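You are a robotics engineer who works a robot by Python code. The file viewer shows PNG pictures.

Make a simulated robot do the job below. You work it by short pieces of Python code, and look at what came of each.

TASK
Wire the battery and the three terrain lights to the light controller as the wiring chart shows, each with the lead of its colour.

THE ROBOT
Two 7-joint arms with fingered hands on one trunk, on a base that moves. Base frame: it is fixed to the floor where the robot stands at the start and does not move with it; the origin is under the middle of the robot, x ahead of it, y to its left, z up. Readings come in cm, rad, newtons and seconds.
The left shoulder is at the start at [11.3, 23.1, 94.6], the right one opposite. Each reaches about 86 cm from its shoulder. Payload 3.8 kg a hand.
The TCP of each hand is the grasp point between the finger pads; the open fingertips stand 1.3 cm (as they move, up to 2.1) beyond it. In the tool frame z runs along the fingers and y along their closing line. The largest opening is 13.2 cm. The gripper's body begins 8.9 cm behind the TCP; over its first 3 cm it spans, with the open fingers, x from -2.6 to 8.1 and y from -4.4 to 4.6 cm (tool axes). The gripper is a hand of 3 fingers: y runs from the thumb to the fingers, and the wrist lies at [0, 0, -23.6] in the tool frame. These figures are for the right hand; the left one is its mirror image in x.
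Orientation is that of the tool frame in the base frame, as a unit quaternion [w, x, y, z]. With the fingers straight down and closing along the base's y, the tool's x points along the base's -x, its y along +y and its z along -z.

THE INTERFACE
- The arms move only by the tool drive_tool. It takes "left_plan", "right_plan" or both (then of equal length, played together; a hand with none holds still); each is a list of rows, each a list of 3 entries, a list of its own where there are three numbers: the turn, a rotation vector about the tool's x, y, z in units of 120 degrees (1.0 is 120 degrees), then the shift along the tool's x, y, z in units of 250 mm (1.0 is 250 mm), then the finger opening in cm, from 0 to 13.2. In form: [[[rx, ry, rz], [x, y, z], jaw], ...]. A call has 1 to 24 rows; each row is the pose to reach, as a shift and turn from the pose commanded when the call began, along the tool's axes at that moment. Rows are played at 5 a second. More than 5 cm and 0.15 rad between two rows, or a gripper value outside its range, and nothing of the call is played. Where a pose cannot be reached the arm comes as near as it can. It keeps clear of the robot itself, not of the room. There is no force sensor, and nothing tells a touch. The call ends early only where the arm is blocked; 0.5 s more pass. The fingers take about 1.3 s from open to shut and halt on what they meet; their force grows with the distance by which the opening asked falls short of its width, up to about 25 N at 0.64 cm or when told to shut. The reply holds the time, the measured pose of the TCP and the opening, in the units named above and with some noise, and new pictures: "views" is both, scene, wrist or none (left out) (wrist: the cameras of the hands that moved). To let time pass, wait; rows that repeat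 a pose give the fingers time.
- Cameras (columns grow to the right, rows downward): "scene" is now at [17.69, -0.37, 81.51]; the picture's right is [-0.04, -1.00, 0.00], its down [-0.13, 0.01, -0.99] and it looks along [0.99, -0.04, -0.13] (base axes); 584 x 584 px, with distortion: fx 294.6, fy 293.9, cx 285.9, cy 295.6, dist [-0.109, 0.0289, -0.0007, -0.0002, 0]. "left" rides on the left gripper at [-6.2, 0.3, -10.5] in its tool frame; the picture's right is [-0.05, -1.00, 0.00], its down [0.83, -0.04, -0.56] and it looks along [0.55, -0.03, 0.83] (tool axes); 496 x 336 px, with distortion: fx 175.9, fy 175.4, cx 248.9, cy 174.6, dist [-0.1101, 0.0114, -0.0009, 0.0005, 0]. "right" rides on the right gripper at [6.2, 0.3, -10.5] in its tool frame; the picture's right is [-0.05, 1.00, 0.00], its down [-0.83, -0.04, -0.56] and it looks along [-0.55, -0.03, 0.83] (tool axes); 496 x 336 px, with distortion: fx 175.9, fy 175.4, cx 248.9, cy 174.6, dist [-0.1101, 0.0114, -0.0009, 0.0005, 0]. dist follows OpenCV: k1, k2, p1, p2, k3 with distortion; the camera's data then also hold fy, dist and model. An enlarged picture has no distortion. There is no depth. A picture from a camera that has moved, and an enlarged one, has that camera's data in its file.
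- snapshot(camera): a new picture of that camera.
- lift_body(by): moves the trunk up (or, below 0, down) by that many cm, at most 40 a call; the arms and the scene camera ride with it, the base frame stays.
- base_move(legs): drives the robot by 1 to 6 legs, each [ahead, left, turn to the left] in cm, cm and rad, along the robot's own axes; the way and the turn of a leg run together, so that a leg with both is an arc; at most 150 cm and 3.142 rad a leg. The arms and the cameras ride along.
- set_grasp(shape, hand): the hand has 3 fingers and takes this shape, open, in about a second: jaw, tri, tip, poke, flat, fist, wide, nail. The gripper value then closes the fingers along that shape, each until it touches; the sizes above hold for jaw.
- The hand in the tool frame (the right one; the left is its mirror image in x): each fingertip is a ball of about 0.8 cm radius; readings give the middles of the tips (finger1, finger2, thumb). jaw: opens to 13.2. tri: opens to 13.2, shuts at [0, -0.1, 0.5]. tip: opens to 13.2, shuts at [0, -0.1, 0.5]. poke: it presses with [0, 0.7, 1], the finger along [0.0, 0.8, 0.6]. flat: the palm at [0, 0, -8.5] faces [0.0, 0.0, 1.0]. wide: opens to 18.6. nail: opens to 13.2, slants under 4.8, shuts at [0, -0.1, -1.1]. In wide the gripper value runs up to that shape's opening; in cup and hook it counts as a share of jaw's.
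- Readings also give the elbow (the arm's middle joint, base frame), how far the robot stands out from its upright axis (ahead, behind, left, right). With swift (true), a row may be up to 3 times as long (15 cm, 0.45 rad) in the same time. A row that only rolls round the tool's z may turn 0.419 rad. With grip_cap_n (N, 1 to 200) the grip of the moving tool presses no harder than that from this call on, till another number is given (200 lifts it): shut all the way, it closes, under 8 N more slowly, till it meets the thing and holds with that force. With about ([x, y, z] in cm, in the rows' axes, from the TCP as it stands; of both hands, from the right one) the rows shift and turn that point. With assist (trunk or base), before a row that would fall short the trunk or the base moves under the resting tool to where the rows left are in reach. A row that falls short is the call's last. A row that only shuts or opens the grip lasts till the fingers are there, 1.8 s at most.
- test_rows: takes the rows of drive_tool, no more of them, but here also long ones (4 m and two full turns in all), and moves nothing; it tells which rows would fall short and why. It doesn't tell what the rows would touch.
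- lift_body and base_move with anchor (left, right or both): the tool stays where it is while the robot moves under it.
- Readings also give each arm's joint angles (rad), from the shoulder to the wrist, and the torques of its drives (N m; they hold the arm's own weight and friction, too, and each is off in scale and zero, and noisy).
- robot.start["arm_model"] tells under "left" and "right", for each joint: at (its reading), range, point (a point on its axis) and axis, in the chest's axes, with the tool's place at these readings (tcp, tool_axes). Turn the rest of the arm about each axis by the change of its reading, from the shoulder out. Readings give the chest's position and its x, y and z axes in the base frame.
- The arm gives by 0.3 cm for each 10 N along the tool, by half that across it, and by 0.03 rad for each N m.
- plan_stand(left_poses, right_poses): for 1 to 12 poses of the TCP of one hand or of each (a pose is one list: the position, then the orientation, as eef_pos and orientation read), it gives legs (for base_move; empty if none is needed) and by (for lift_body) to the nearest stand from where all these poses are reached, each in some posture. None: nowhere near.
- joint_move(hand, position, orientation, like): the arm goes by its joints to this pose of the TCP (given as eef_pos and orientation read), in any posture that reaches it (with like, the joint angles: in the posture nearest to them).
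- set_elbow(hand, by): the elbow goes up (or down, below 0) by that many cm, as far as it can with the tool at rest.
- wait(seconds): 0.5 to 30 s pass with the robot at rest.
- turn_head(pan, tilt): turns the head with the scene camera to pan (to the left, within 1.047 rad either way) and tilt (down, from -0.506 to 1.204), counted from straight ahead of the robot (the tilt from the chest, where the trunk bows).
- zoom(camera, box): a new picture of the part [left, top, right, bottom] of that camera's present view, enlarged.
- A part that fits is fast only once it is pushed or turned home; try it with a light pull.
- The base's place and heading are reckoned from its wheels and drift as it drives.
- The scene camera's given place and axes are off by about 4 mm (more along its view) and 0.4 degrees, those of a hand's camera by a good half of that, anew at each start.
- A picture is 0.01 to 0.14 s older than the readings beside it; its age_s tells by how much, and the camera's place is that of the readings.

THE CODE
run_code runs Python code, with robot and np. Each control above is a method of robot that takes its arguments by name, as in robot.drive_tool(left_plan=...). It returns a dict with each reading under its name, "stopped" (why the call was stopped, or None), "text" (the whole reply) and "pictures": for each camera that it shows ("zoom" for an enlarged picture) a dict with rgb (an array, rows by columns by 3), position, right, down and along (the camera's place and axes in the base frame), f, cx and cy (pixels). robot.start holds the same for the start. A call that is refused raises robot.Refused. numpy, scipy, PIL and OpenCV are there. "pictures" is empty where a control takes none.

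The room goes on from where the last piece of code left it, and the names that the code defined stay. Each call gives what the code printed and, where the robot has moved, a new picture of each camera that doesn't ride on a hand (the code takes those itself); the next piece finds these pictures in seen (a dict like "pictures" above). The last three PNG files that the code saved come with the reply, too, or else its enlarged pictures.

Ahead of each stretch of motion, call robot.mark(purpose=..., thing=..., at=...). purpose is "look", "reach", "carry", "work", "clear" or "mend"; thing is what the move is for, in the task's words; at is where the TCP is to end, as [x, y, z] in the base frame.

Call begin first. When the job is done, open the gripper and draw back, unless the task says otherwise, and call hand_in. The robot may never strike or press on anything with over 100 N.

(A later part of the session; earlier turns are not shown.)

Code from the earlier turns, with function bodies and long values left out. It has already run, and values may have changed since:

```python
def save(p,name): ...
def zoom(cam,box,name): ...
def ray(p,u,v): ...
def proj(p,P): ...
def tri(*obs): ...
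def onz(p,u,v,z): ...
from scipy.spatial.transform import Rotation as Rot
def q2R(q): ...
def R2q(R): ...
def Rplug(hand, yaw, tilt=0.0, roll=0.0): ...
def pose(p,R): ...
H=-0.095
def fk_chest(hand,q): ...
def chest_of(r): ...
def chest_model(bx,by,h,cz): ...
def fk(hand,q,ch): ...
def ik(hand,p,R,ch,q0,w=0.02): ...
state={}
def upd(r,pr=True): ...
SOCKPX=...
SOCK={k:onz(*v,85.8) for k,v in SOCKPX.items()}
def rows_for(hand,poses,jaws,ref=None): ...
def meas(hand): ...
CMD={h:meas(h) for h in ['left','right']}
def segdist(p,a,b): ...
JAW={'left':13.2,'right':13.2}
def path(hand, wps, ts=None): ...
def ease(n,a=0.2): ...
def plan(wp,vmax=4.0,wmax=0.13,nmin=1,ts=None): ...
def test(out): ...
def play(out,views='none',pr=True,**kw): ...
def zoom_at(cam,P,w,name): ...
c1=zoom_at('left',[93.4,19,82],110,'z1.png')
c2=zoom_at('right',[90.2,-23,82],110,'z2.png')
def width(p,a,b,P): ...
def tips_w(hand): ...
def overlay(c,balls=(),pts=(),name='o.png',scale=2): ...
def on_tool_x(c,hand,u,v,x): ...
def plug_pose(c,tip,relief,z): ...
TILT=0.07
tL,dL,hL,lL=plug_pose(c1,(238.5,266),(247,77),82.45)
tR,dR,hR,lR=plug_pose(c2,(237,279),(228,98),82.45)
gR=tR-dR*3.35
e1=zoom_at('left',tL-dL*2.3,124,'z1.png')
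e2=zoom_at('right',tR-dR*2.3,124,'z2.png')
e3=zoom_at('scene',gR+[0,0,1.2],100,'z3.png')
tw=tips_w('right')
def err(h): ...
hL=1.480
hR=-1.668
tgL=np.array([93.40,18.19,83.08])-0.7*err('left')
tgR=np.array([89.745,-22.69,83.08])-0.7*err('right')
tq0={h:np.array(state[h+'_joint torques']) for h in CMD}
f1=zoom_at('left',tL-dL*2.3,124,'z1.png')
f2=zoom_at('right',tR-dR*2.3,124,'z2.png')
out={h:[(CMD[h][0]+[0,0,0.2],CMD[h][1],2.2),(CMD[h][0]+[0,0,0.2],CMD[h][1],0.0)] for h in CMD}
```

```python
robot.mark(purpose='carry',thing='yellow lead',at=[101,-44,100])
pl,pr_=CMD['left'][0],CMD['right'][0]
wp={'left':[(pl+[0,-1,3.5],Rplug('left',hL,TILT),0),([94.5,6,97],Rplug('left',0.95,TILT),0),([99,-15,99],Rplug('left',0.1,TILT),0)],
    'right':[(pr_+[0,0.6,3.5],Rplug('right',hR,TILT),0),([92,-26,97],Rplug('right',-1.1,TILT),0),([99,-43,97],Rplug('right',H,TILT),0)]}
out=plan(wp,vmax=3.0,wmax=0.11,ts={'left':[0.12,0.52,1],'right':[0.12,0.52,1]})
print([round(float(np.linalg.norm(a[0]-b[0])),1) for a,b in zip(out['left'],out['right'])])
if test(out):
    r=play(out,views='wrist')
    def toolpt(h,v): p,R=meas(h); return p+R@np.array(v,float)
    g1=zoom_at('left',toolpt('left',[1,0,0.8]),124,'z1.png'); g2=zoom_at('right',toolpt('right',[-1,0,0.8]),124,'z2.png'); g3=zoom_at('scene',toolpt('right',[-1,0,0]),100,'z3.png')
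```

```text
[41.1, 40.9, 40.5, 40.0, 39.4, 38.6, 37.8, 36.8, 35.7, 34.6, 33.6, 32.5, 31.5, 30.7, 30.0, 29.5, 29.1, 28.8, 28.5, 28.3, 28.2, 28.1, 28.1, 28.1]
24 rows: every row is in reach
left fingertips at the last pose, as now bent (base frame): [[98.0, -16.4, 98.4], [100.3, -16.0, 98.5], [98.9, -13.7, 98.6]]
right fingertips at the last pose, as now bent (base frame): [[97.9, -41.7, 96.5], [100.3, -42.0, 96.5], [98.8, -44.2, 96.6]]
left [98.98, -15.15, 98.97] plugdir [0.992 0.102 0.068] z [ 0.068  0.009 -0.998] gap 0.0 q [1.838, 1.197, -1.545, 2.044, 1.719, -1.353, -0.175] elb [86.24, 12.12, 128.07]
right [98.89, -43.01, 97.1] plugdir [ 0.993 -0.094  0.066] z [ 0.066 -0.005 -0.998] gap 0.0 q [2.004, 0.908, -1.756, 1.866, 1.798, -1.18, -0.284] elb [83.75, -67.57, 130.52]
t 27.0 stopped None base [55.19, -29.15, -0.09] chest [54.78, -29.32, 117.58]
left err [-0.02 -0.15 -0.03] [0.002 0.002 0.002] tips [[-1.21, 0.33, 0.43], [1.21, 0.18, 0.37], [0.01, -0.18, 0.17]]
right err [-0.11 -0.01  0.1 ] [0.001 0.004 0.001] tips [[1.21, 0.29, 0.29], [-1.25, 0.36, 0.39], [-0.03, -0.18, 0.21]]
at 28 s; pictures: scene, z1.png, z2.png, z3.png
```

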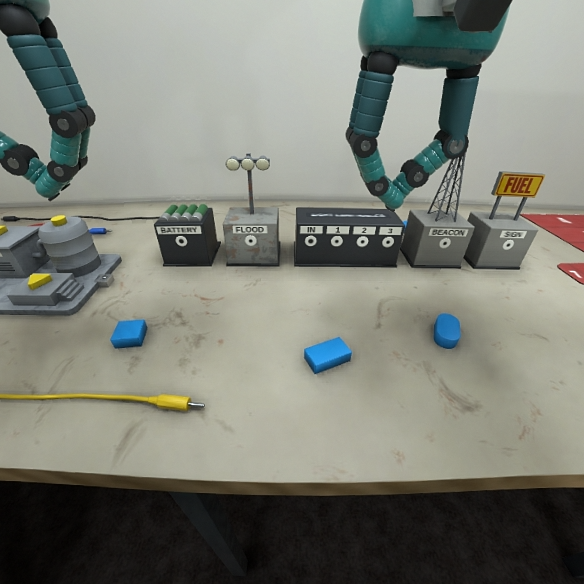

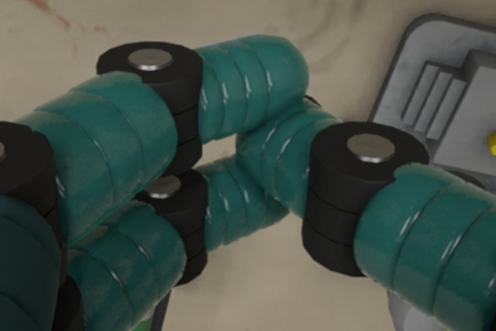

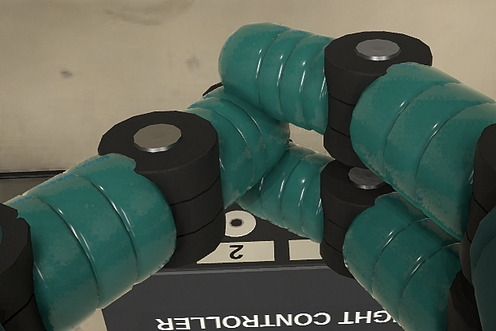

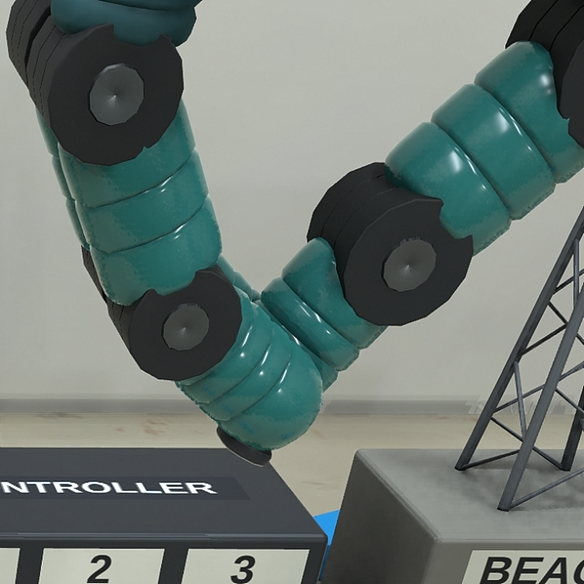

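```python
robot.mark(purpose='mend',thing='yellow lead',at=[89.7,-22.7,82])
for h in ['left','right']:
    r=upd(robot.set_grasp(shape='nail',hand=h),False); JAW[h]=13.2
print(state['left_fingertips'],state['right_fingertips'])
out=plan({'left':[([97.5,-8,97],Rplug('left',0.45),2.4)],'right':[([96,-37,97],Rplug('right',-0.3),2.4)]},vmax=2,nmin=7)
r=play(out)
g3=zoom_at('scene',toolpt('right',[0,0,-2.5]),200,'z3.png'); g2=zoom_at('right',toolpt('right',[0,0,-1]),200,'z2.png')
```

```text
[[-1.14, 7.43, 0.46], [1.21, 7.34, 0.57], [0.02, -7.46, 0.36]] [[1.19, 6.95, 0.66], [-1.22, 6.74, 0.85], [-0.02, -7.11, 0.53]]
left [97.32, -8.04, 97.01] plugdir [0.901 0.435 0.   ] z [ 0.  0. -1.] gap 4.46 q [1.782, 1.388, -1.595, 2.091, 1.747, -1.319, 0.0] elb [82.34, 16.74, 127.9]
right [95.95, -36.94, 97.16] plugdir [ 0.956 -0.293 -0.003] z [-0.005 -0.003 -1.   ] gap 4.42 q [2.046, 0.759, -1.74, 1.84, 1.894, -1.185, 0.016] elb [85.91, -62.89, 131.05]
t 31.4 stopped None base [55.19, -29.16, -0.09] chest [54.82, -29.35, 117.55]
left err [-0.18 -0.04  0.01] [-0. -0. -0.] tips [[-1.17, 2.34, -1.11], [1.19, 2.3, -1.1], [0.01, -3.45, -0.79]]
right err [-0.05  0.06  0.16] [-0.003  0.005  0.003] tips [[1.22, 2.39, -1.1], [-1.2, 2.31, -1.05], [-0.08, -3.34, -0.91]]
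at 32 s; pictures: scene, z3.png, z2.png
```

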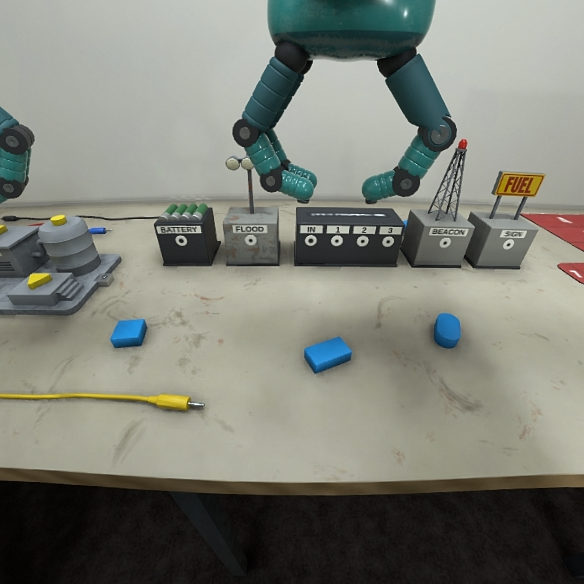

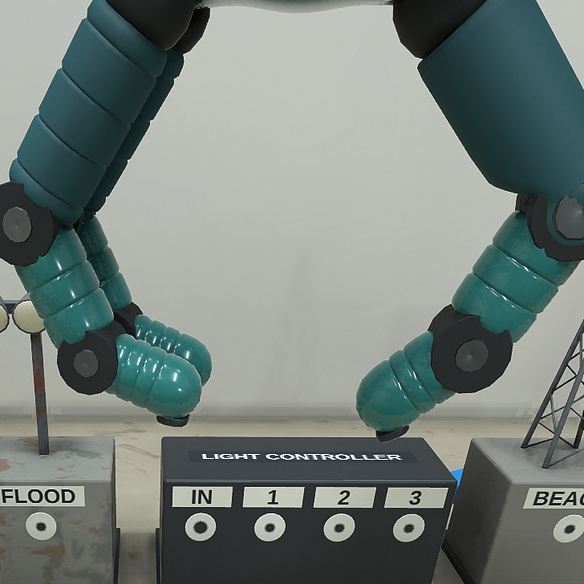

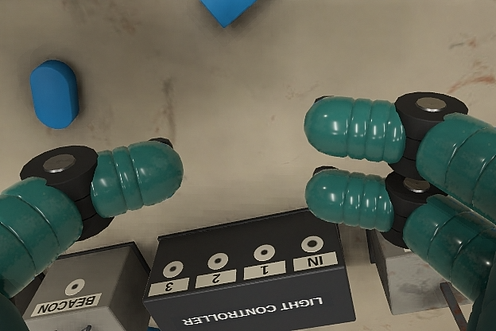

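```python
g3=zoom_at('scene',toolpt('right',[0,0,-1.5]),150,'z3.png'); g2=zoom_at('right',[89.5,-23.5,82.6],83,'z2.png'); g1=zoom_at('left',[93.5,19,82.6],83,'z1.png')
for n,u,v in []: pass
```

```text
at 32 s; pictures: z3.png, z2.png, z1.png
```

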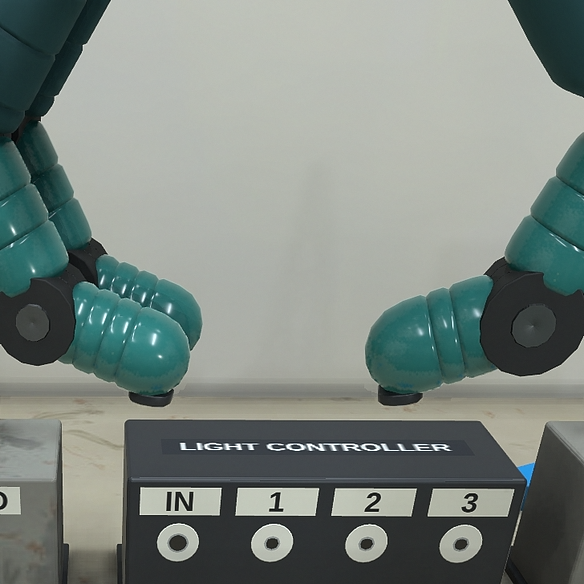

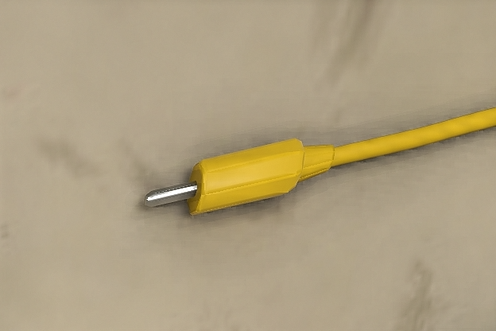

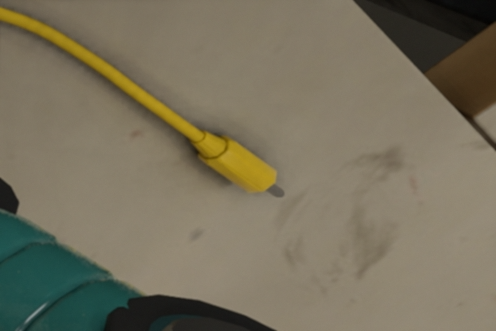

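```python
tR,dR,hR,lR=plug_pose(g2,(146,200),(333,156),82.6); tL,dL,hL,lL=plug_pose(g1,(283,194),(201,134),82.6)
print(tR,hR,lR,tL,hL,lL)
gR=tR-dR*3.3; gL=np.array([93.65,21.47,82.6])*0.5+tL*0.5-dL*3.3
out=plan({'left':[([gL[0]+0.5,gL[1]-3,90],Rplug('left',hL-0.1),2.2),([gL[0],gL[1],84.3],Rplug('left',hL),2.2)],
          'right':[([gR[0]+0.5,gR[1]-2,90],Rplug('right',hR+0.15),2.2),([gR[0],gR[1],84.3],Rplug('right',hR),2.2)]},vmax=3.5,wmax=0.13,ts={'left':[0.72,1],'right':[0.72,1]})
r=play(out)
e1=zoom_at('left',gL+dL*1,124,'z1.png'); e2=zoom_at('right',gR+dR*1,124,'z2.png'); e3=zoom_at('scene',gR+[0,0,1.2],100,'z3.png')
```

```text
[ 89.12 -25.78  82.6 ] -1.7375694342296786 5.0602075056266225 [93.29 21.96 82.6 ] 1.5226408137349794 4.985779778530135
left [93.26, 18.44, 84.23] plugdir [ 0.048  0.999 -0.003] z [-0.    -0.003 -1.   ] gap 2.25 q [1.363, 1.81, -1.766, 1.862, 1.698, -0.93, 0.316] elb [69.85, 24.43, 125.59]
right [89.51, -22.39, 84.27] plugdir [-0.161 -0.987  0.002] z [-0.002 -0.001 -1.   ] gap 2.3 q [2.079, 0.195, -1.95, 1.66, 1.869, -0.855, 1.77] elb [87.56, -45.64, 126.8]
t 35.7 stopped None base [55.19, -29.15, -0.09] chest [54.77, -29.45, 117.58]
left err [-0.05  0.02 -0.07] [-0.003  0.     0.   ] tips [[-1.2, 1.99, -1.01], [1.18, 2.02, -1.0], [0.03, -1.97, -1.26]]
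right err [-0.16  0.14 -0.03] [-0.001  0.002  0.005] tips [[1.24, 1.88, -1.1], [-1.18, 1.89, -1.11], [0.04, -2.07, -1.13]]
at 36 s; pictures: scene, z1.png, z2.png, z3.png
```

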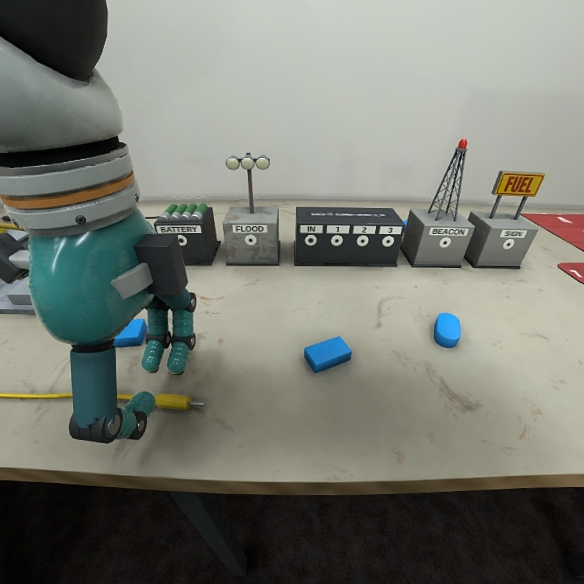

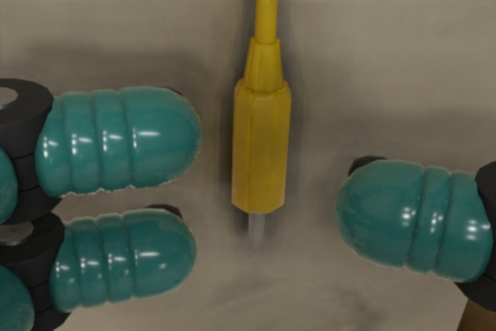

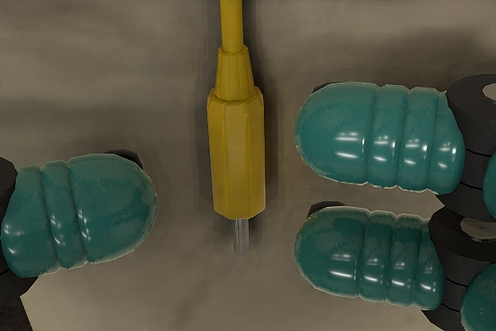

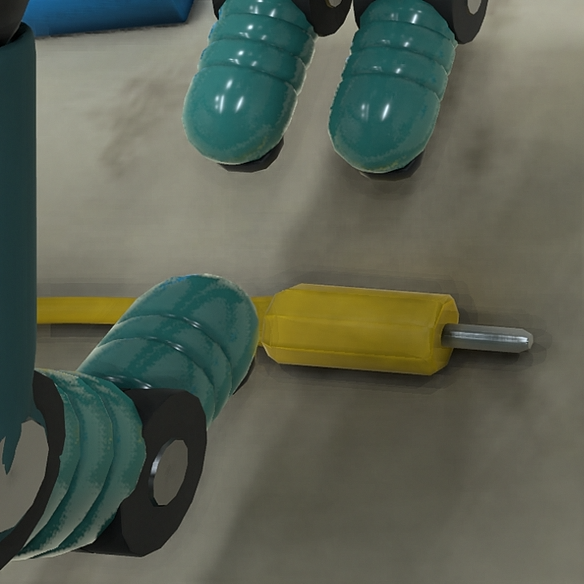

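```python
tR,dR,hR,lR=plug_pose(e2,(241.5,256),(232,48),82.6); tL,dL,hL,lL=plug_pose(e1,(256,246),(266,41),82.6)
print(tR,hR,lR,tL,hL,lL)
def grasp_target(h,t,d,hd,back=3.3,z=81.7):
    R=Rplug(h,hd); g=t-d*back+R[:,1]*0.03; g[2]=z; e=err(h).copy(); e[2]=0
    return g-0.7*e,R
GL=grasp_target('left',tL,dL,hL); GR=grasp_target('right',tR,dR,hR)
out=plan({'left':[(*GL,2.2)],'right':[(*GR,2.2)]},vmax=0.9)
r=play(out)
r=play({h:[(CMD[h][0],CMD[h][1],0.0)] for h in CMD},grip_cap_n=5)
g1=zoom_at('left',tL-dL*2.3,124,'z1.png'); g2=zoom_at('right',tR-dR*2.3,124,'z2.png'); g3=zoom_at('scene',gR+[0,0,0.5],100,'z3.png')
```

```text
[ 88.92 -25.87  82.6 ] -1.742476589966689 5.0340043702801855 [93.21 21.56 82.6 ] 1.5376821418884707 4.832649376894622
left [93.19, 18.08, 81.72] plugdir [ 0.034  0.999 -0.001] z [-0.001 -0.001 -1.   ] gap 2.23 q [1.36, 1.749, -1.848, 1.831, 1.679, -0.853, 0.353] elb [70.97, 24.05, 124.77]
right [89.34, -22.58, 81.82] plugdir [-0.168 -0.986 -0.001] z [-0.004  0.002 -1.   ] gap 2.3 q [2.023, 0.157, -1.984, 1.623, 1.833, -0.824, 1.785] elb [87.88, -45.25, 125.3]
t 36.7 stopped None base [55.2, -29.15, -0.09] chest [54.57, -29.54, 117.75]
left err [ 0.02 -0.17  0.02] [-0.001  0.001 -0.001] tips [[-1.2, 1.9, -1.14], [1.13, 1.99, -1.1], [0.03, -1.97, -1.26]]
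right err [-0.28  0.14  0.12] [0.002 0.004 0.003] tips [[1.24, 1.88, -1.1], [-1.18, 1.89, -1.11], [0.04, -2.07, -1.13]]
left [93.16, 18.1, 81.7] plugdir [ 0.031  1.    -0.   ] z [-0.003  0.    -1.   ] gap 0.64 q [1.36, 1.749, -1.848, 1.831, 1.681, -0.853, 0.353] elb [70.97, 24.05, 124.77]
right [89.35, -22.76, 81.68] plugdir [-0.168 -0.986 -0.003] z [-0.003  0.003 -1.   ] gap 0.66 q [2.023, 0.159, -1.986, 1.627, 1.829, -0.82, 1.787] elb [87.88, -45.25, 125.3]
t 38.2 stopped None base [55.19, -29.15, -0.09] chest [54.56, -29.55, 117.75]
left err [-0.01 -0.15  0.  ] [0.    0.003 0.002] tips [[-1.22, 0.95, -1.15], [1.19, 1.06, -1.07], [0.06, -1.4, -1.2]]
right err [-0.27 -0.04 -0.02] [0.003 0.003 0.003] tips [[1.16, 0.91, -1.07], [-1.27, 1.05, -1.08], [-0.02, -1.35, -1.27]]
at 38 s; pictures: scene, z1.png, z2.png, z3.png
```

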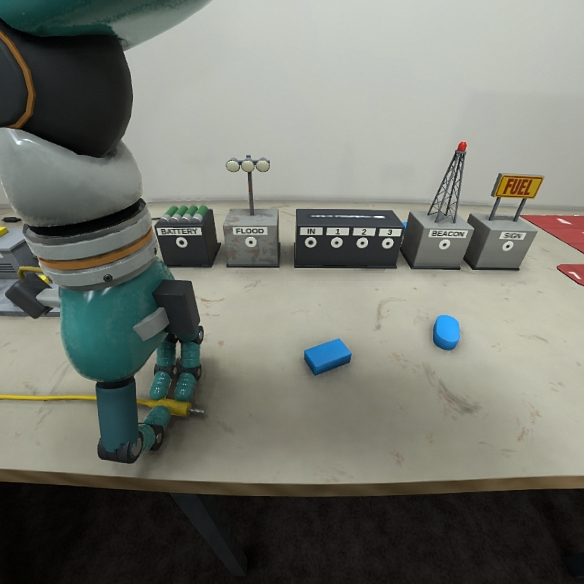

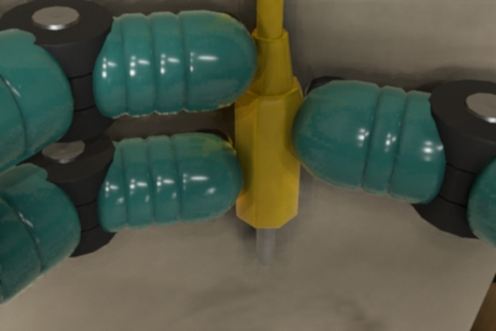

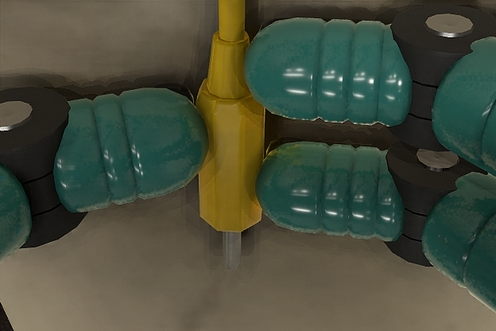

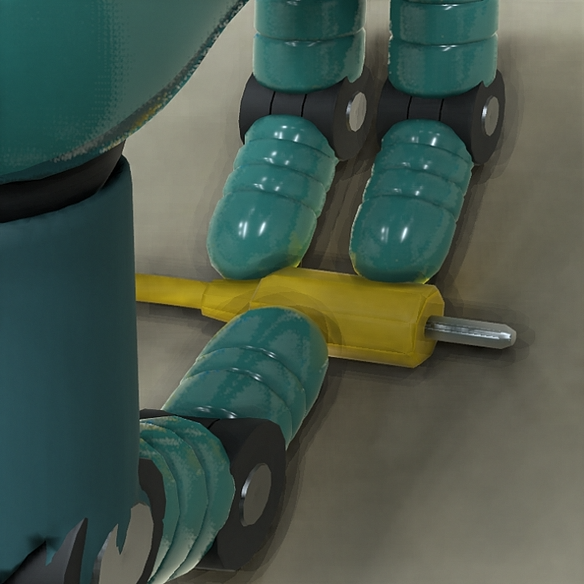

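```python
print('tip',tri((g2,232,268),(g3,515,337)),'front ball',tri((g2,301,189),(g3,396,243)),'thumb',tri((g2,157,143),(g3,275,360)), np.array(tips_w('right')))
robot.mark(purpose='carry',thing='yellow lead',at=[89.5,-22.4,85])
out={'left':[(CMD['left'][0]+[0,-0.1*i,0.8*i],CMD['left'][1],0) for i in range(1,5)],'right':[(CMD['right'][0]+[0,0.1*i,0.8*i],CMD['right'][1],0) for i in range(1,5)]}
r=play(out)
def look3(h,pre='z'):
    a=zoom_at(h,toolpt(h,[1 if h=='left' else -1,0,-0.7]),124,pre+'1.png'); return a
g1=zoom_at('left',toolpt('left',[1,0,-0.7]),124,'z1.png'); g2=zoom_at('right',toolpt('right',[-1,0,-0.7]),124,'z2.png'); g3=zoom_at('scene',toolpt('right',[-1,0,-0.7]),100,'z3.png')
```

```text
tip (array([ 88.55, -25.81,  82.83]), [0.02, 0.02]) front ball (array([ 90.17, -23.85,  83.16]), [0.04, 0.04]) thumb (array([ 88.17, -22.44,  83.25]), [0.1, 0.1]) [[ 90.444 -21.772  82.75 ]
 [ 90.175 -24.191  82.754]
 [ 88.019 -22.557  82.954]]
left [93.29, 17.85, 85.05] plugdir [ 0.031  1.    -0.   ] z [-0.003  0.    -1.   ] gap 0.56 q [1.403, 1.805, -1.803, 1.874, 1.696, -0.944, 0.351] elb [69.73, 24.22, 126.01]
right [89.44, -22.38, 84.99] plugdir [-0.168 -0.986 -0.003] z [-0.003  0.003 -1.   ] gap 0.01 q [2.066, 0.195, -1.93, 1.653, 1.871, -0.874, 1.772] elb [87.5, -45.67, 127.09]
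t 39.7 stopped None base [55.2, -29.15, -0.09] chest [54.57, -29.54, 117.75]
left err [0.12 0.   0.15] [0.    0.003 0.002] tips [[-1.22, 0.95, -1.15], [1.19, 1.06, -1.07], [0.06, -1.4, -1.2]]
right err [-0.18 -0.06  0.09] [0.003 0.003 0.003] tips [[1.16, 0.38, -1.1], [-1.16, 0.37, -1.12], [-0.04, -0.56, -1.16]]
at 40 s; pictures: scene, z1.png, z2.png, z3.png
```

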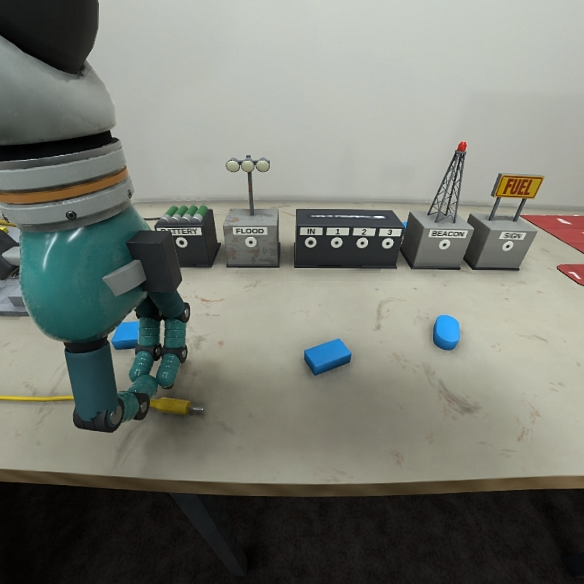

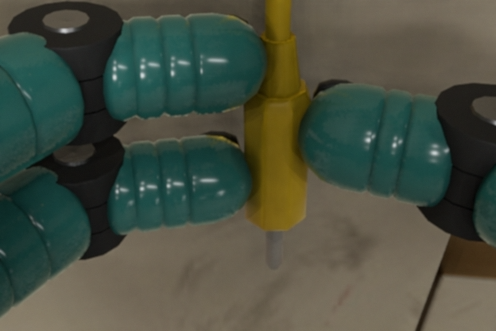

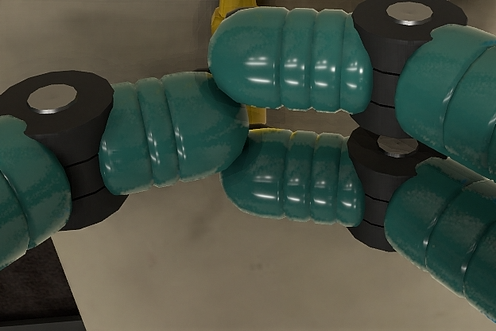

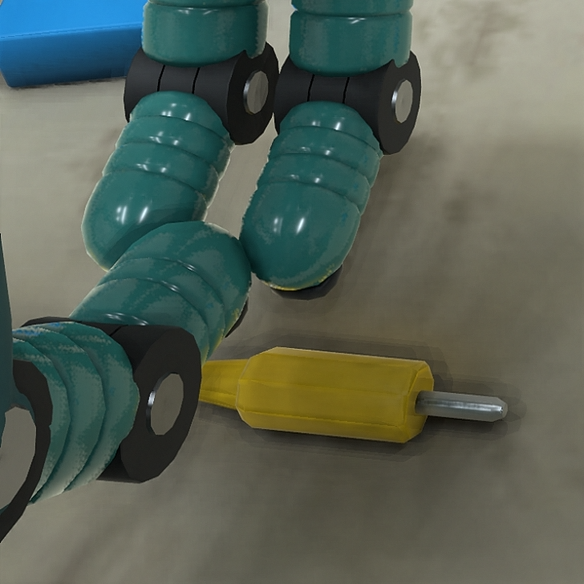

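```python
print(plug_pose(g3,(508,409),(196,381),82.83))
k1=zoom_at('left',toolpt('left',[0.5,0,-0.7]),83,'z1.png')
k2=zoom_at('right',toolpt('left',[0,0,-0.7]),83,'z2.png')
print(proj(robot.snapshot(camera='right')['pictures']['right'],toolpt('left',[0,0,-0.7])), proj(robot.snapshot(camera='scene')['pictures']['scene'],toolpt('left',[0,0,-0.7])))
print(state['left_joint torques'],state['right_joint torques'])
```

```text
(array([ 88.81, -25.78,  82.83]), array([-0.184, -0.983,  0.   ]), np.float64(-1.7557676762560464), np.float64(4.893475247715064))
[334.202 729.124] [-535.526  403.287]
[7.37, 5.93, 6.61, -1.43, 0.0, 0.09, -0.01] [13.68, 7.31, 5.87, -1.55, -0.17, -0.07, 0.05]
at 40 s; pictures: z1.png, z2.png
```

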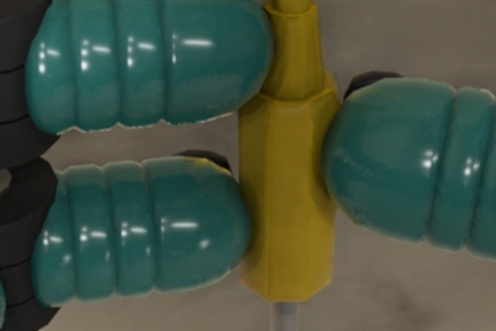

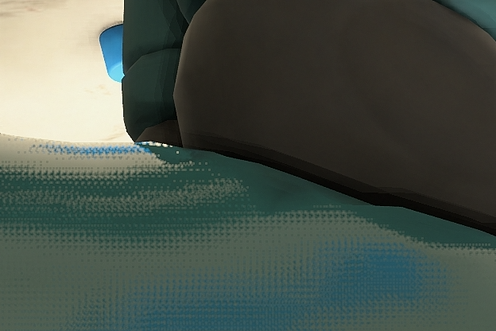

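```python
robot.mark(purpose='mend',thing='yellow lead, right plug',at=[89.45,-22.6,81.5])
RX=Rot.from_rotvec([-0.035,0,0]).as_matrix()
p=CMD['right'][0].copy(); p[2]=83.4
out={'right':[(CMD['right'][0],CMD['right'][1],2.3),(p+[0,0,0.8],Rplug('right',-1.755)@RX,2.3),(p,Rplug('right',-1.755)@RX,2.3)]}
r=play(out); tq=np.array(state['right_joint torques']); print(tq)
e2=zoom_at('right',[89.3,-23.5,82.6],124,'z2.png'); e1=zoom_at('left',toolpt('left',[0.5,0,-0.7]),83,'z1.png')
```

```text
left [93.3, 17.86, 85.05] plugdir [ 0.031  1.    -0.001] z [-0.001 -0.001 -1.   ] gap 0.62 q [1.41, 1.817, -1.796, 1.883, 1.696, -0.946, 0.351] elb [69.54, 24.02, 125.73]
right [89.39, -22.3, 83.4] plugdir [-0.186 -0.983  0.005] z [ 0.033 -0.012 -0.999] gap 2.22 q [2.103, 0.154, -1.983, 1.662, 1.838, -0.82, 1.85] elb [87.06, -44.28, 127.13]
t 41.7 stopped None base [55.2, -29.16, -0.09] chest [54.84, -29.44, 117.45]
right err [-0.23  0.02  0.  ] [-0.005  0.001 -0.003] tips [[1.17, 1.94, -1.12], [-1.18, 2.0, -1.0], [-0.02, -2.11, -1.24]]
[13.03  6.85  5.44 -1.53 -0.18 -0.04 -0.01]
at 42 s; pictures: scene, z2.png, z1.png
```

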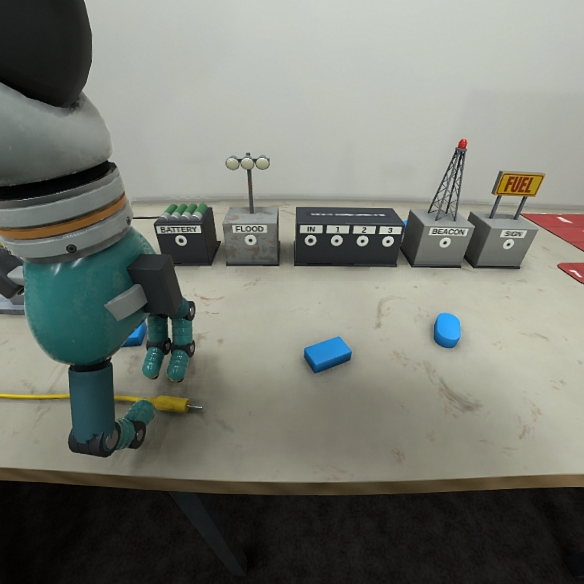

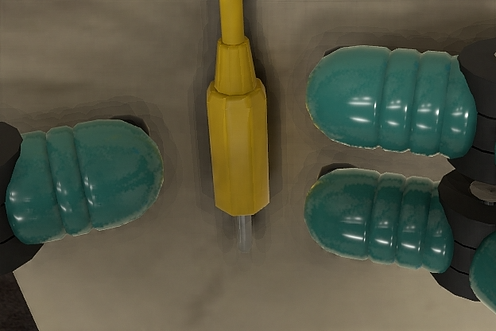

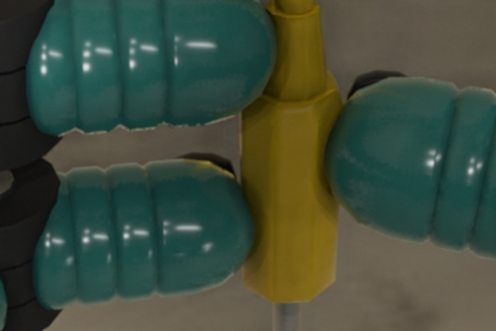

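```python
tR,dR,hR,lR=plug_pose(e2,(246,254),(232,42),82.55); print(tR,hR,lR)
R=Rplug('right',hR)@RX
g=tR-dR*3.25+R[:,1]*0.19; g[2]=81.45; e=err('right').copy(); e[2]=0
out=plan({'right':[(g-0.9*e,R,2.3)]},vmax=0.8)
r=play(out); print(np.array(state['right_joint torques'])-tq)
f2=zoom_at('right',tR-dR*2.3,124,'z2.png'); f3=zoom_at('scene',tR-dR*2.8,70,'z3.png')
```

```text
[ 88.73 -25.87  82.55] -1.752405751033807 5.0937707054793915
left [93.29, 17.85, 85.06] plugdir [ 0.031  1.    -0.001] z [-0.001 -0.001 -1.   ] gap 0.62 q [1.41, 1.817, -1.796, 1.883, 1.696, -0.946, 0.351] elb [69.54, 24.02, 125.73]
right [89.58, -22.65, 81.57] plugdir [-0.186 -0.983  0.005] z [ 0.033 -0.012 -0.999] gap 2.22 q [2.07, 0.138, -2.009, 1.648, 1.806, -0.798, 1.861] elb [87.15, -44.11, 125.59]
t 42.7 stopped None base [55.2, -29.16, -0.09] chest [54.82, -29.46, 117.46]
right err [-0.13  0.07  0.12] [-0.005  0.001 -0.005] tips [[1.17, 1.94, -1.12], [-1.18, 2.0, -1.0], [-0.03, -1.98, -1.31]]
[-0.98 -0.41 -0.73 -0.3  -0.17  0.    0.01]
at 43 s; pictures: scene, z2.png, z3.png
```

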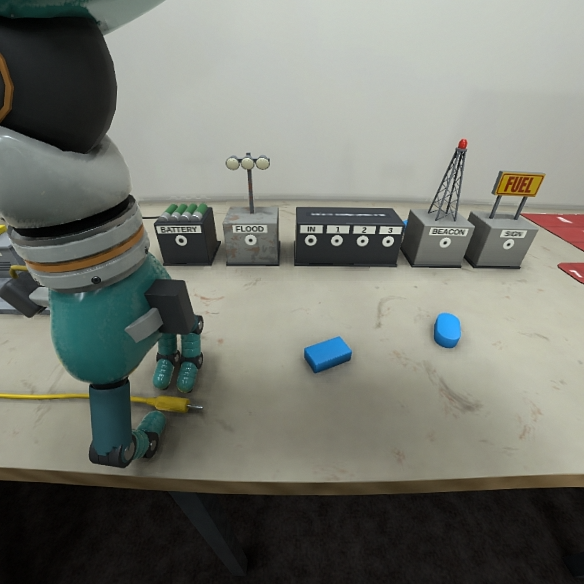

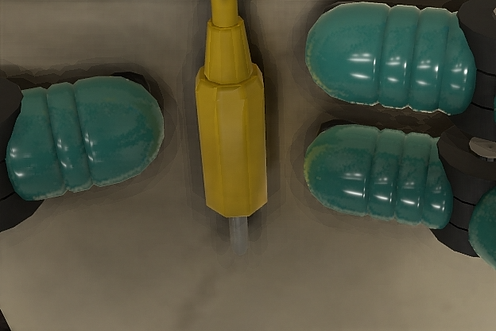

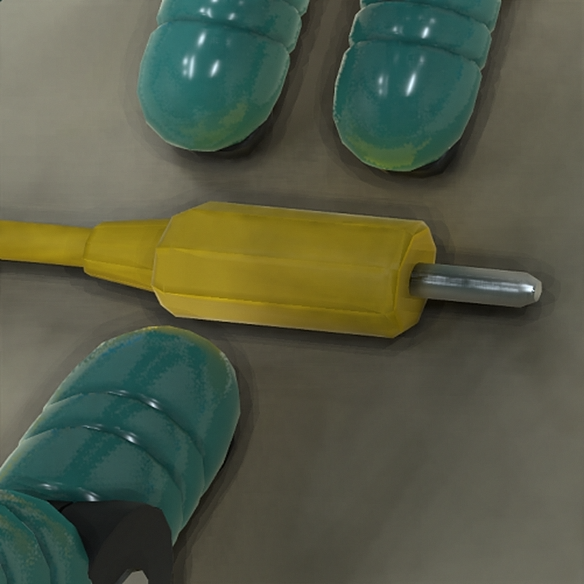

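```python
r=play({'right':[(CMD['right'][0],CMD['right'][1],0.0)]},grip_cap_n=5)
g2=zoom_at('right',toolpt('right',[-1,0,-0.7]),100,'z1.png')
robot.mark(purpose='carry',thing='yellow lead',at=[89.6,-22.3,85])
out={'right':[(CMD['right'][0]+[0,0.08*i,z],CMD['right'][1],0) for i,z in enumerate([0.3,0.9,1.7,2.5,3.3])]}
r=play(out)
h2=zoom_at('right',toolpt('right',[-1,0,-0.7]),100,'z2.png'); h3=zoom_at('scene',toolpt('right',[-1,0,-0.7]),70,'z3.png')
```

```text
left [93.26, 17.86, 85.04] plugdir [ 0.031  1.    -0.   ] z [-0.003  0.    -1.   ] gap 0.62 q [1.41, 1.817, -1.798, 1.881, 1.696, -0.946, 0.351] elb [69.54, 24.02, 125.73]
right [89.56, -22.64, 81.59] plugdir [-0.178 -0.984  0.003] z [ 0.03  -0.008 -0.999] gap 0.85 q [2.066, 0.141, -2.007, 1.649, 1.806, -0.798, 1.852] elb [87.26, -44.27, 125.89]
t 43.6 stopped None base [55.19, -29.15, -0.09] chest [54.79, -29.44, 117.46]
right err [-0.15  0.08  0.14] [-0.002  0.004  0.003] tips [[1.21, 1.11, -1.08], [-1.21, 1.09, -1.0], [0.04, -1.39, -1.28]]
left [93.3, 17.86, 85.04] plugdir [ 0.031  1.    -0.   ] z [-0.003  0.    -1.   ] gap 0.62 q [1.41, 1.817, -1.796, 1.883, 1.696, -0.946, 0.351] elb [69.54, 24.02, 125.73]
right [89.5, -22.33, 84.74] plugdir [-0.179 -0.984  0.003] z [ 0.03  -0.008 -1.   ] gap 0.6 q [2.11, 0.183, -1.955, 1.679, 1.845, -0.848, 1.834] elb [87.36, -44.82, 127.74]
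t 45.2 stopped None base [55.19, -29.15, -0.09] chest [54.84, -29.45, 117.45]
right err [-0.21  0.07 -0.01] [-0.002  0.004  0.002] tips [[1.18, 0.99, -1.11], [-1.16, 0.92, -1.12], [0.04, -1.39, -1.28]]
at 45 s; pictures: scene, z1.png, z2.png, z3.png
```

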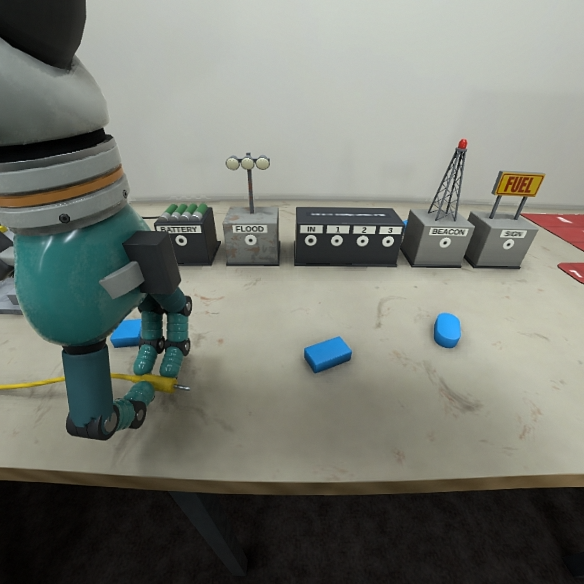

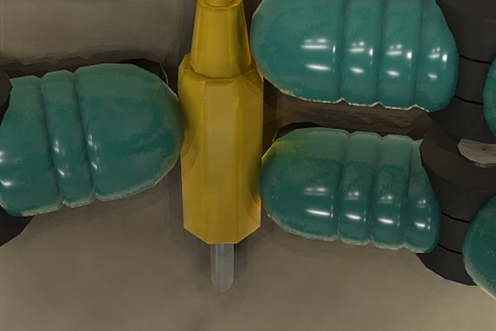

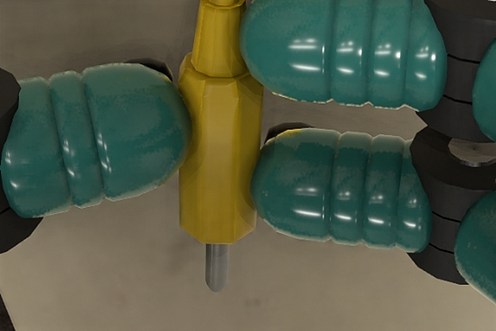

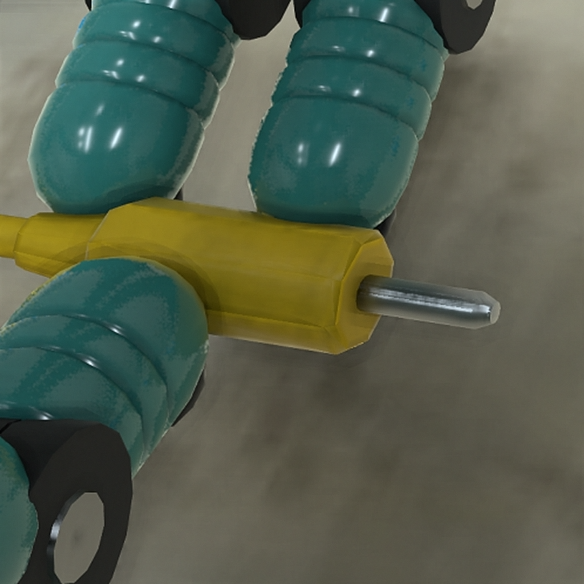

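```python
robot.mark(purpose='carry',thing='yellow lead',at=[99,-43,95])
wp={'left':[([94.0,7,95],Rplug('left',1.05),0),([98,-15,96.5],Rplug('left',0.15),0)],
    'right':[([91.5,-25.5,95],Rplug('right',-1.15),0),([98,-43,95.5],Rplug('right',H),0)]}
out=plan(wp,vmax=2.6,wmax=0.11,ts={'left':[0.45,1],'right':[0.45,1]})
print([round(float(np.linalg.norm(a[0]-b[0])),1) for a,b in zip(out['left'],out['right'])])
if test(out):
    r=play(out,views='wrist'); save(r['pictures']['right'],'z3.png')
    g1=zoom_at('left',toolpt('left',[1,0,-0.7]),100,'z1.png'); g2=zoom_at('right',toolpt('right',[-1,0,-0.7]),100,'z2.png')
```

```text
[40.3, 40.0, 39.4, 38.7, 37.7, 36.8, 35.8, 34.8, 33.8, 32.7, 31.7, 30.9, 30.2, 29.7, 29.2, 28.9, 28.6, 28.4, 28.2, 28.1, 28.0, 28.0]
22 rows: every row is in reach
left fingertips at the last pose, as now bent (base frame): [[96.9, -16.1, 97.6], [99.3, -15.8, 97.6], [97.8, -13.6, 97.7]]
right fingertips at the last pose, as now bent (base frame): [[96.8, -41.9, 96.6], [99.2, -42.2, 96.6], [97.8, -44.4, 96.7]]
left [98.12, -15.0, 96.47] plugdir [0.989 0.148 0.   ] z [-0.     0.002 -1.   ] gap 0.59 q [1.784, 1.178, -1.552, 2.023, 1.735, -1.337, -0.148] elb [87.13, 12.12, 126.77]
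right [97.84, -42.98, 95.7] plugdir [ 0.996 -0.092 -0.008] z [-0.008 -0.002 -1.   ] gap 0.6 q [1.958, 0.897, -1.738, 1.841, 1.838, -1.203, -0.318] elb [84.64, -67.45, 129.6]
t 49.9 stopped None base [55.19, -29.15, -0.09] chest [54.82, -29.45, 117.46]
left err [ 0.12  0.   -0.03] [ 0.002  0.    -0.002] tips [[-1.22, 0.95, -1.15], [1.19, 1.06, -1.07], [0.01, -1.46, -1.24]]
right err [-0.16  0.02  0.2 ] [-0.002  0.008  0.003] tips [[1.18, 0.99, -1.11], [-1.16, 0.92, -1.12], [0.04, -1.39, -1.28]]
at 50 s; pictures: scene, z3.png, z1.png, z2.png
```

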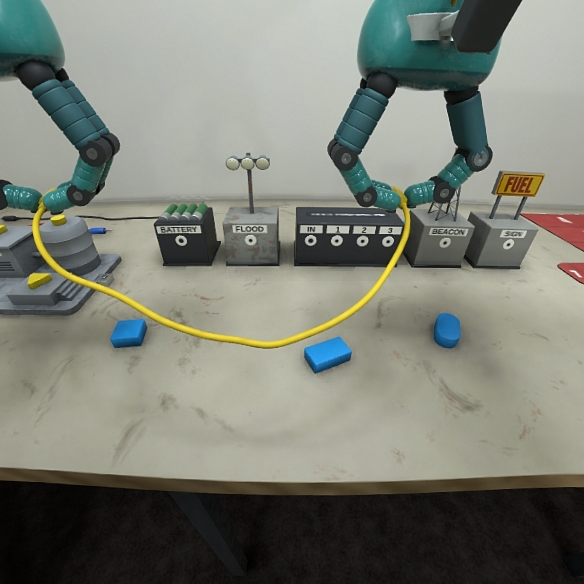

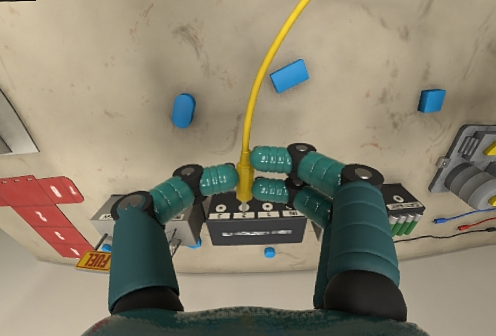

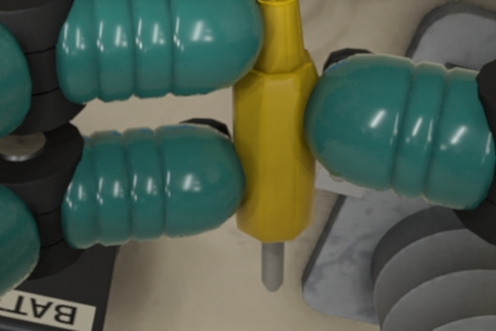

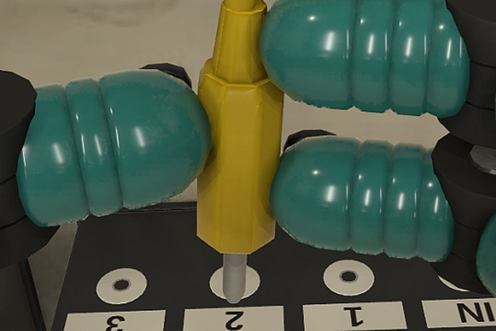

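```python
def to_tool(h,P,pose_=None):
    p,R=pose_ or meas(h); return (R.T@(np.array(P)-p)).round(2)
poseR_h=(np.array([89.5,-22.33,84.74]),Rplug('right',np.arctan2(-0.984,-0.179))@Rot.from_rotvec([-0.031,0,0]).as_matrix())
tp=tri((h2,216.5,291),(h3,497,311)); print(tp,to_tool('right',tp[0],poseR_h))
s1=zoom_at('scene',toolpt('left',[1,0,-0.7]),70,'z1.png'); s2=zoom_at('scene',toolpt('right',[-1,0,-0.7]),70,'z2.png')
s3=zoom_at('right',[111,-43.5,86.2],100,'z3.png')
```

```text
(array([ 88.41, -25.37,  85.86]), [0.08, 0.08]) [-3.19 -0.49 -1.14]
at 50 s; pictures: z1.png, z2.png, z3.png
```

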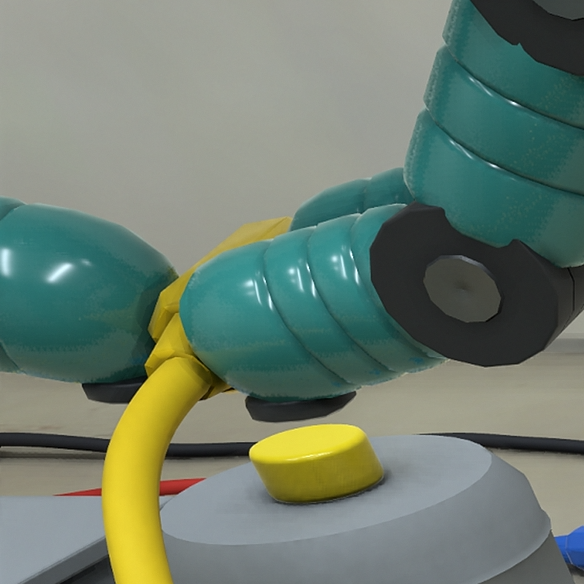

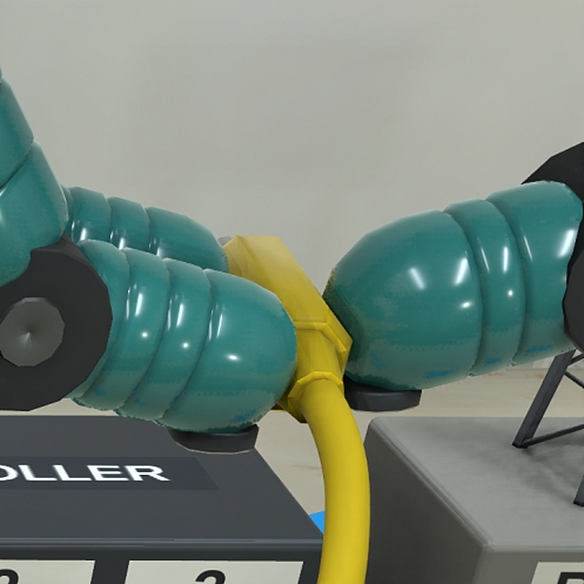

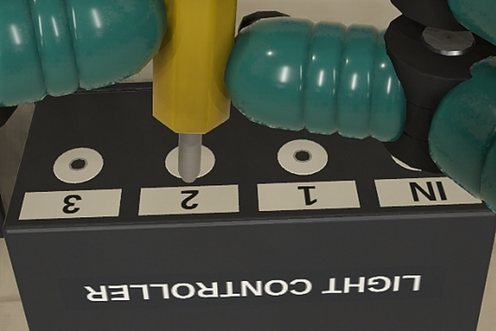

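```python
g2b=zoom_at('right',toolpt('right',[-0.6,0,-0.9]),130,'z1.png'); g1b=zoom_at('left',toolpt('left',[0.6,0,-0.9]),130,'z2.png')
s4=zoom_at('scene',[111,-43.5,86.2],100,'z3.png')
tp=tri((g2,232,301),(s2,226,246)); print('tip',tp,to_tool('right',tp[0]))
print('sock3',tri((s3,78.5,165),SOCKPX['3']),'sock1',tri((s3,302,156),SOCKPX['1']))
for z in [85.8,86.1,86.4]:
    a,b=onz(s3,78.5,165,z),onz(s3,302,156,z); print(z,a,b,np.linalg.norm(a-b),np.arctan2(*(b-a)[:2]))
```

```text
tip (array([101.82, -43.74,  96.07]), [0.04, 0.04]) [-4.03 -0.39 -0.4 ]
sock3 (array([111.18, -49.19,  85.42]), [0.09, 0.09]) sock1 (array([111.73, -41.75,  85.52]), [0.03, 0.03])
85.8 [110.77 -49.12  85.8 ] [111.43 -41.77  85.8 ] 7.379573158387952 0.08955572865056857
86.1 [110.49 -49.02  86.1 ] [111.14 -41.77  86.1 ] 7.279079612148778 0.08941610674759082
86.4 [110.21 -48.91  86.4 ] [110.85 -41.78  86.4 ] 7.158666076860963 0.08952165574592204
at 50 s; pictures: z1.png, z2.png, z3.png
```

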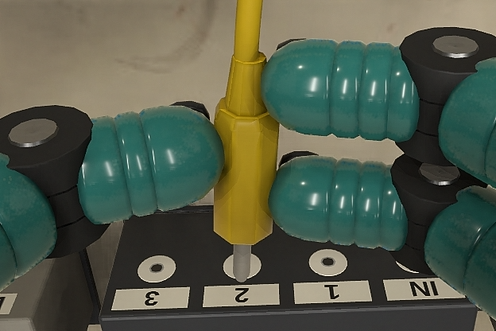

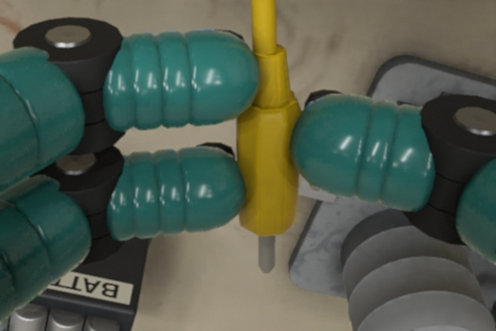

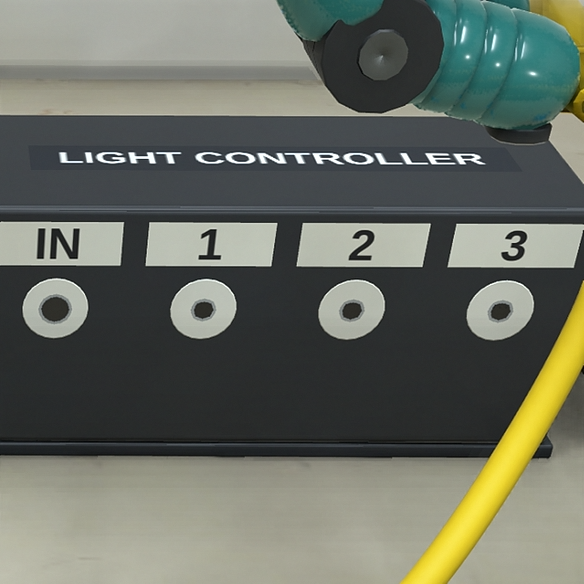

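```python
def on_tool_z(c,h,u,v,z):
    p,R=meas(h); o,d=ray(c,u,v); o=R.T@(o-p); d=R.T@d; return (o+d*(z-o[2])/d[2])
PL={}
for h,c,tip,rel in [('right',g2b,(241,281),(247,61)),('left',g1b,(266.5,272),(267,53))]:
    a=on_tool_z(c,h,*tip,-0.8); b=on_tool_z(c,h,*rel,-0.8); d=(a-b)/np.linalg.norm(a-b); PL[h]=(a,d); print(h,a,b,d,np.linalg.norm(a-b))
HF=-0.092; NF=np.array([np.cos(HF),np.sin(HF),0]); LF=np.array([-np.sin(HF),np.cos(HF),0]); UP=np.array([0,0,1.])
def ins_pose(h,S,dist,roll=0.,off=(0,0)):
    a,d=PL[h]; R=Rplug(h,HF); dw=R@d
    ax=np.cross(dw,NF); R=Rot.from_rotvec(ax/np.linalg.norm(ax)*np.arcsin(np.linalg.norm(ax))).as_matrix()@R
    R=Rot.from_rotvec(NF*roll).as_matrix()@R
    return np.array(S)-NF*dist+LF*off[0]+UP*off[1]-R@a,R
S2=np.array([110.62,-45.36,86.3]); SF=S2+(SOCK['FLOOD']-SOCK['2'])
pr2=ins_pose('right',S2,3.0,0.08); pl2=ins_pose('left',SF,3.0,-0.08); print(pr2,pl2)
wp={'left':[([99.5,-25,93],Rplug('left',-0.02),0),(*pl2,0)],'right':[([99.0,-43.8,92.5],pr2[1],0),(*pr2,0)]}
out=plan(wp,vmax=2.0,ts={'left':[0.55,1],'right':[0.55,1]}); test(out)
test({'left':[(*ins_pose('left',SF,-1.35,-0.08),0)],'right':[(*ins_pose('right',S2,-1.35,0.08),0)]})
```

```text
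right [-3.615 -0.375 -0.8  ] [ 1.441  0.066 -0.8  ] [-0.996 -0.087  0.   ] 5.075006979258187
left [ 3.376 -0.497 -0.8  ] [-1.621 -0.166 -0.8  ] [ 0.998 -0.066  0.   ] 5.007324341458161
(array([104.026, -44.628,  85.507]), array([[-1.   ,  0.005,  0.007],
       [ 0.005,  0.997,  0.08 ],
       [-0.007,  0.08 , -0.997]])) (array([105.775, -29.636,  85.524]), array([[ 0.988, -0.157, -0.007],
       [-0.157, -0.984, -0.08 ],
       [ 0.005,  0.08 , -0.997]]))
17 rows: every row is in reach
left fingertips at the last pose, as now bent (base frame): [[104.4, -30.3, 86.7], [106.8, -30.7, 86.7], [106.0, -28.2, 86.6]]
right fingertips at the last pose, as now bent (base frame): [[102.7, -43.8, 86.7], [105.1, -43.8, 86.7], [103.9, -46.2, 86.6]]
1 rows: every row is in reach
left fingertips at the last pose, as now bent (base frame): [[108.8, -30.7, 86.7], [111.1, -31.1, 86.7], [110.3, -28.6, 86.6]]
right fingertips at the last pose, as now bent (base frame): [[107.0, -44.2, 86.7], [109.4, -44.2, 86.7], [108.2, -46.6, 86.6]]
at 50 s; pictures: scene
```

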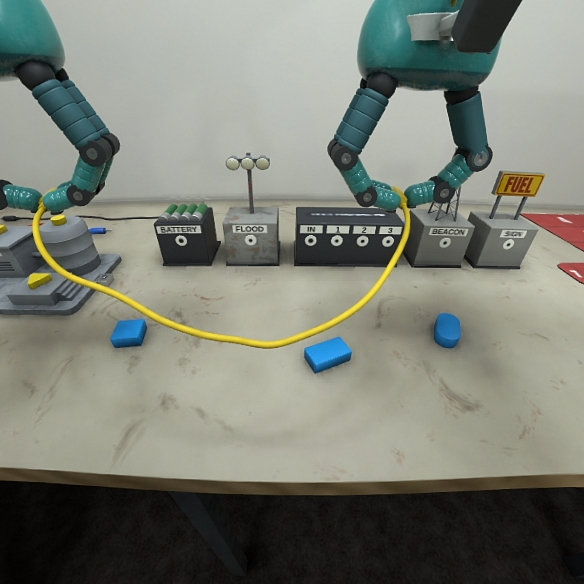

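```python
robot.mark(purpose='carry',thing='yellow lead',at=[float(x) for x in pr2[0]])
r=play(out,views='wrist'); save(r['pictures']['right'],'z3.png')
poseA={h:meas(h) for h in CMD}
i1=zoom_at('left',SF-NF*2.5,124,'z1.png'); i2=zoom_at('right',S2-NF*2.5,124,'z2.png')
```

```text
left [105.71, -29.59, 85.56] plugdir [ 0.988 -0.155  0.005] z [-0.009 -0.084 -0.996] gap 0.59 q [1.639, 0.639, -1.574, 1.433, 1.658, -1.182, -0.531] elb [93.45, -2.39, 118.09]
right [103.8, -44.61, 85.57] plugdir [ 1.    -0.002  0.002] z [ 0.002  0.08  -0.997] gap 0.6 q [1.724, 0.796, -1.763, 1.552, 1.766, -1.047, -0.625] elb [85.91, -67.06, 121.57]
t 53.7 stopped None base [55.2, -29.15, -0.09] chest [54.76, -29.5, 117.54]
left err [-0.07  0.05  0.04] [-0.004  0.001  0.002] tips [[-1.22, 0.95, -1.15], [1.19, 1.06, -1.07], [0.01, -1.46, -1.24]]
right err [-0.23  0.02  0.06] [0.    0.005 0.003] tips [[1.18, 0.99, -1.11], [-1.16, 0.92, -1.12], [0.04, -1.39, -1.28]]
at 54 s; pictures: scene, z3.png, z1.png, z2.png
```

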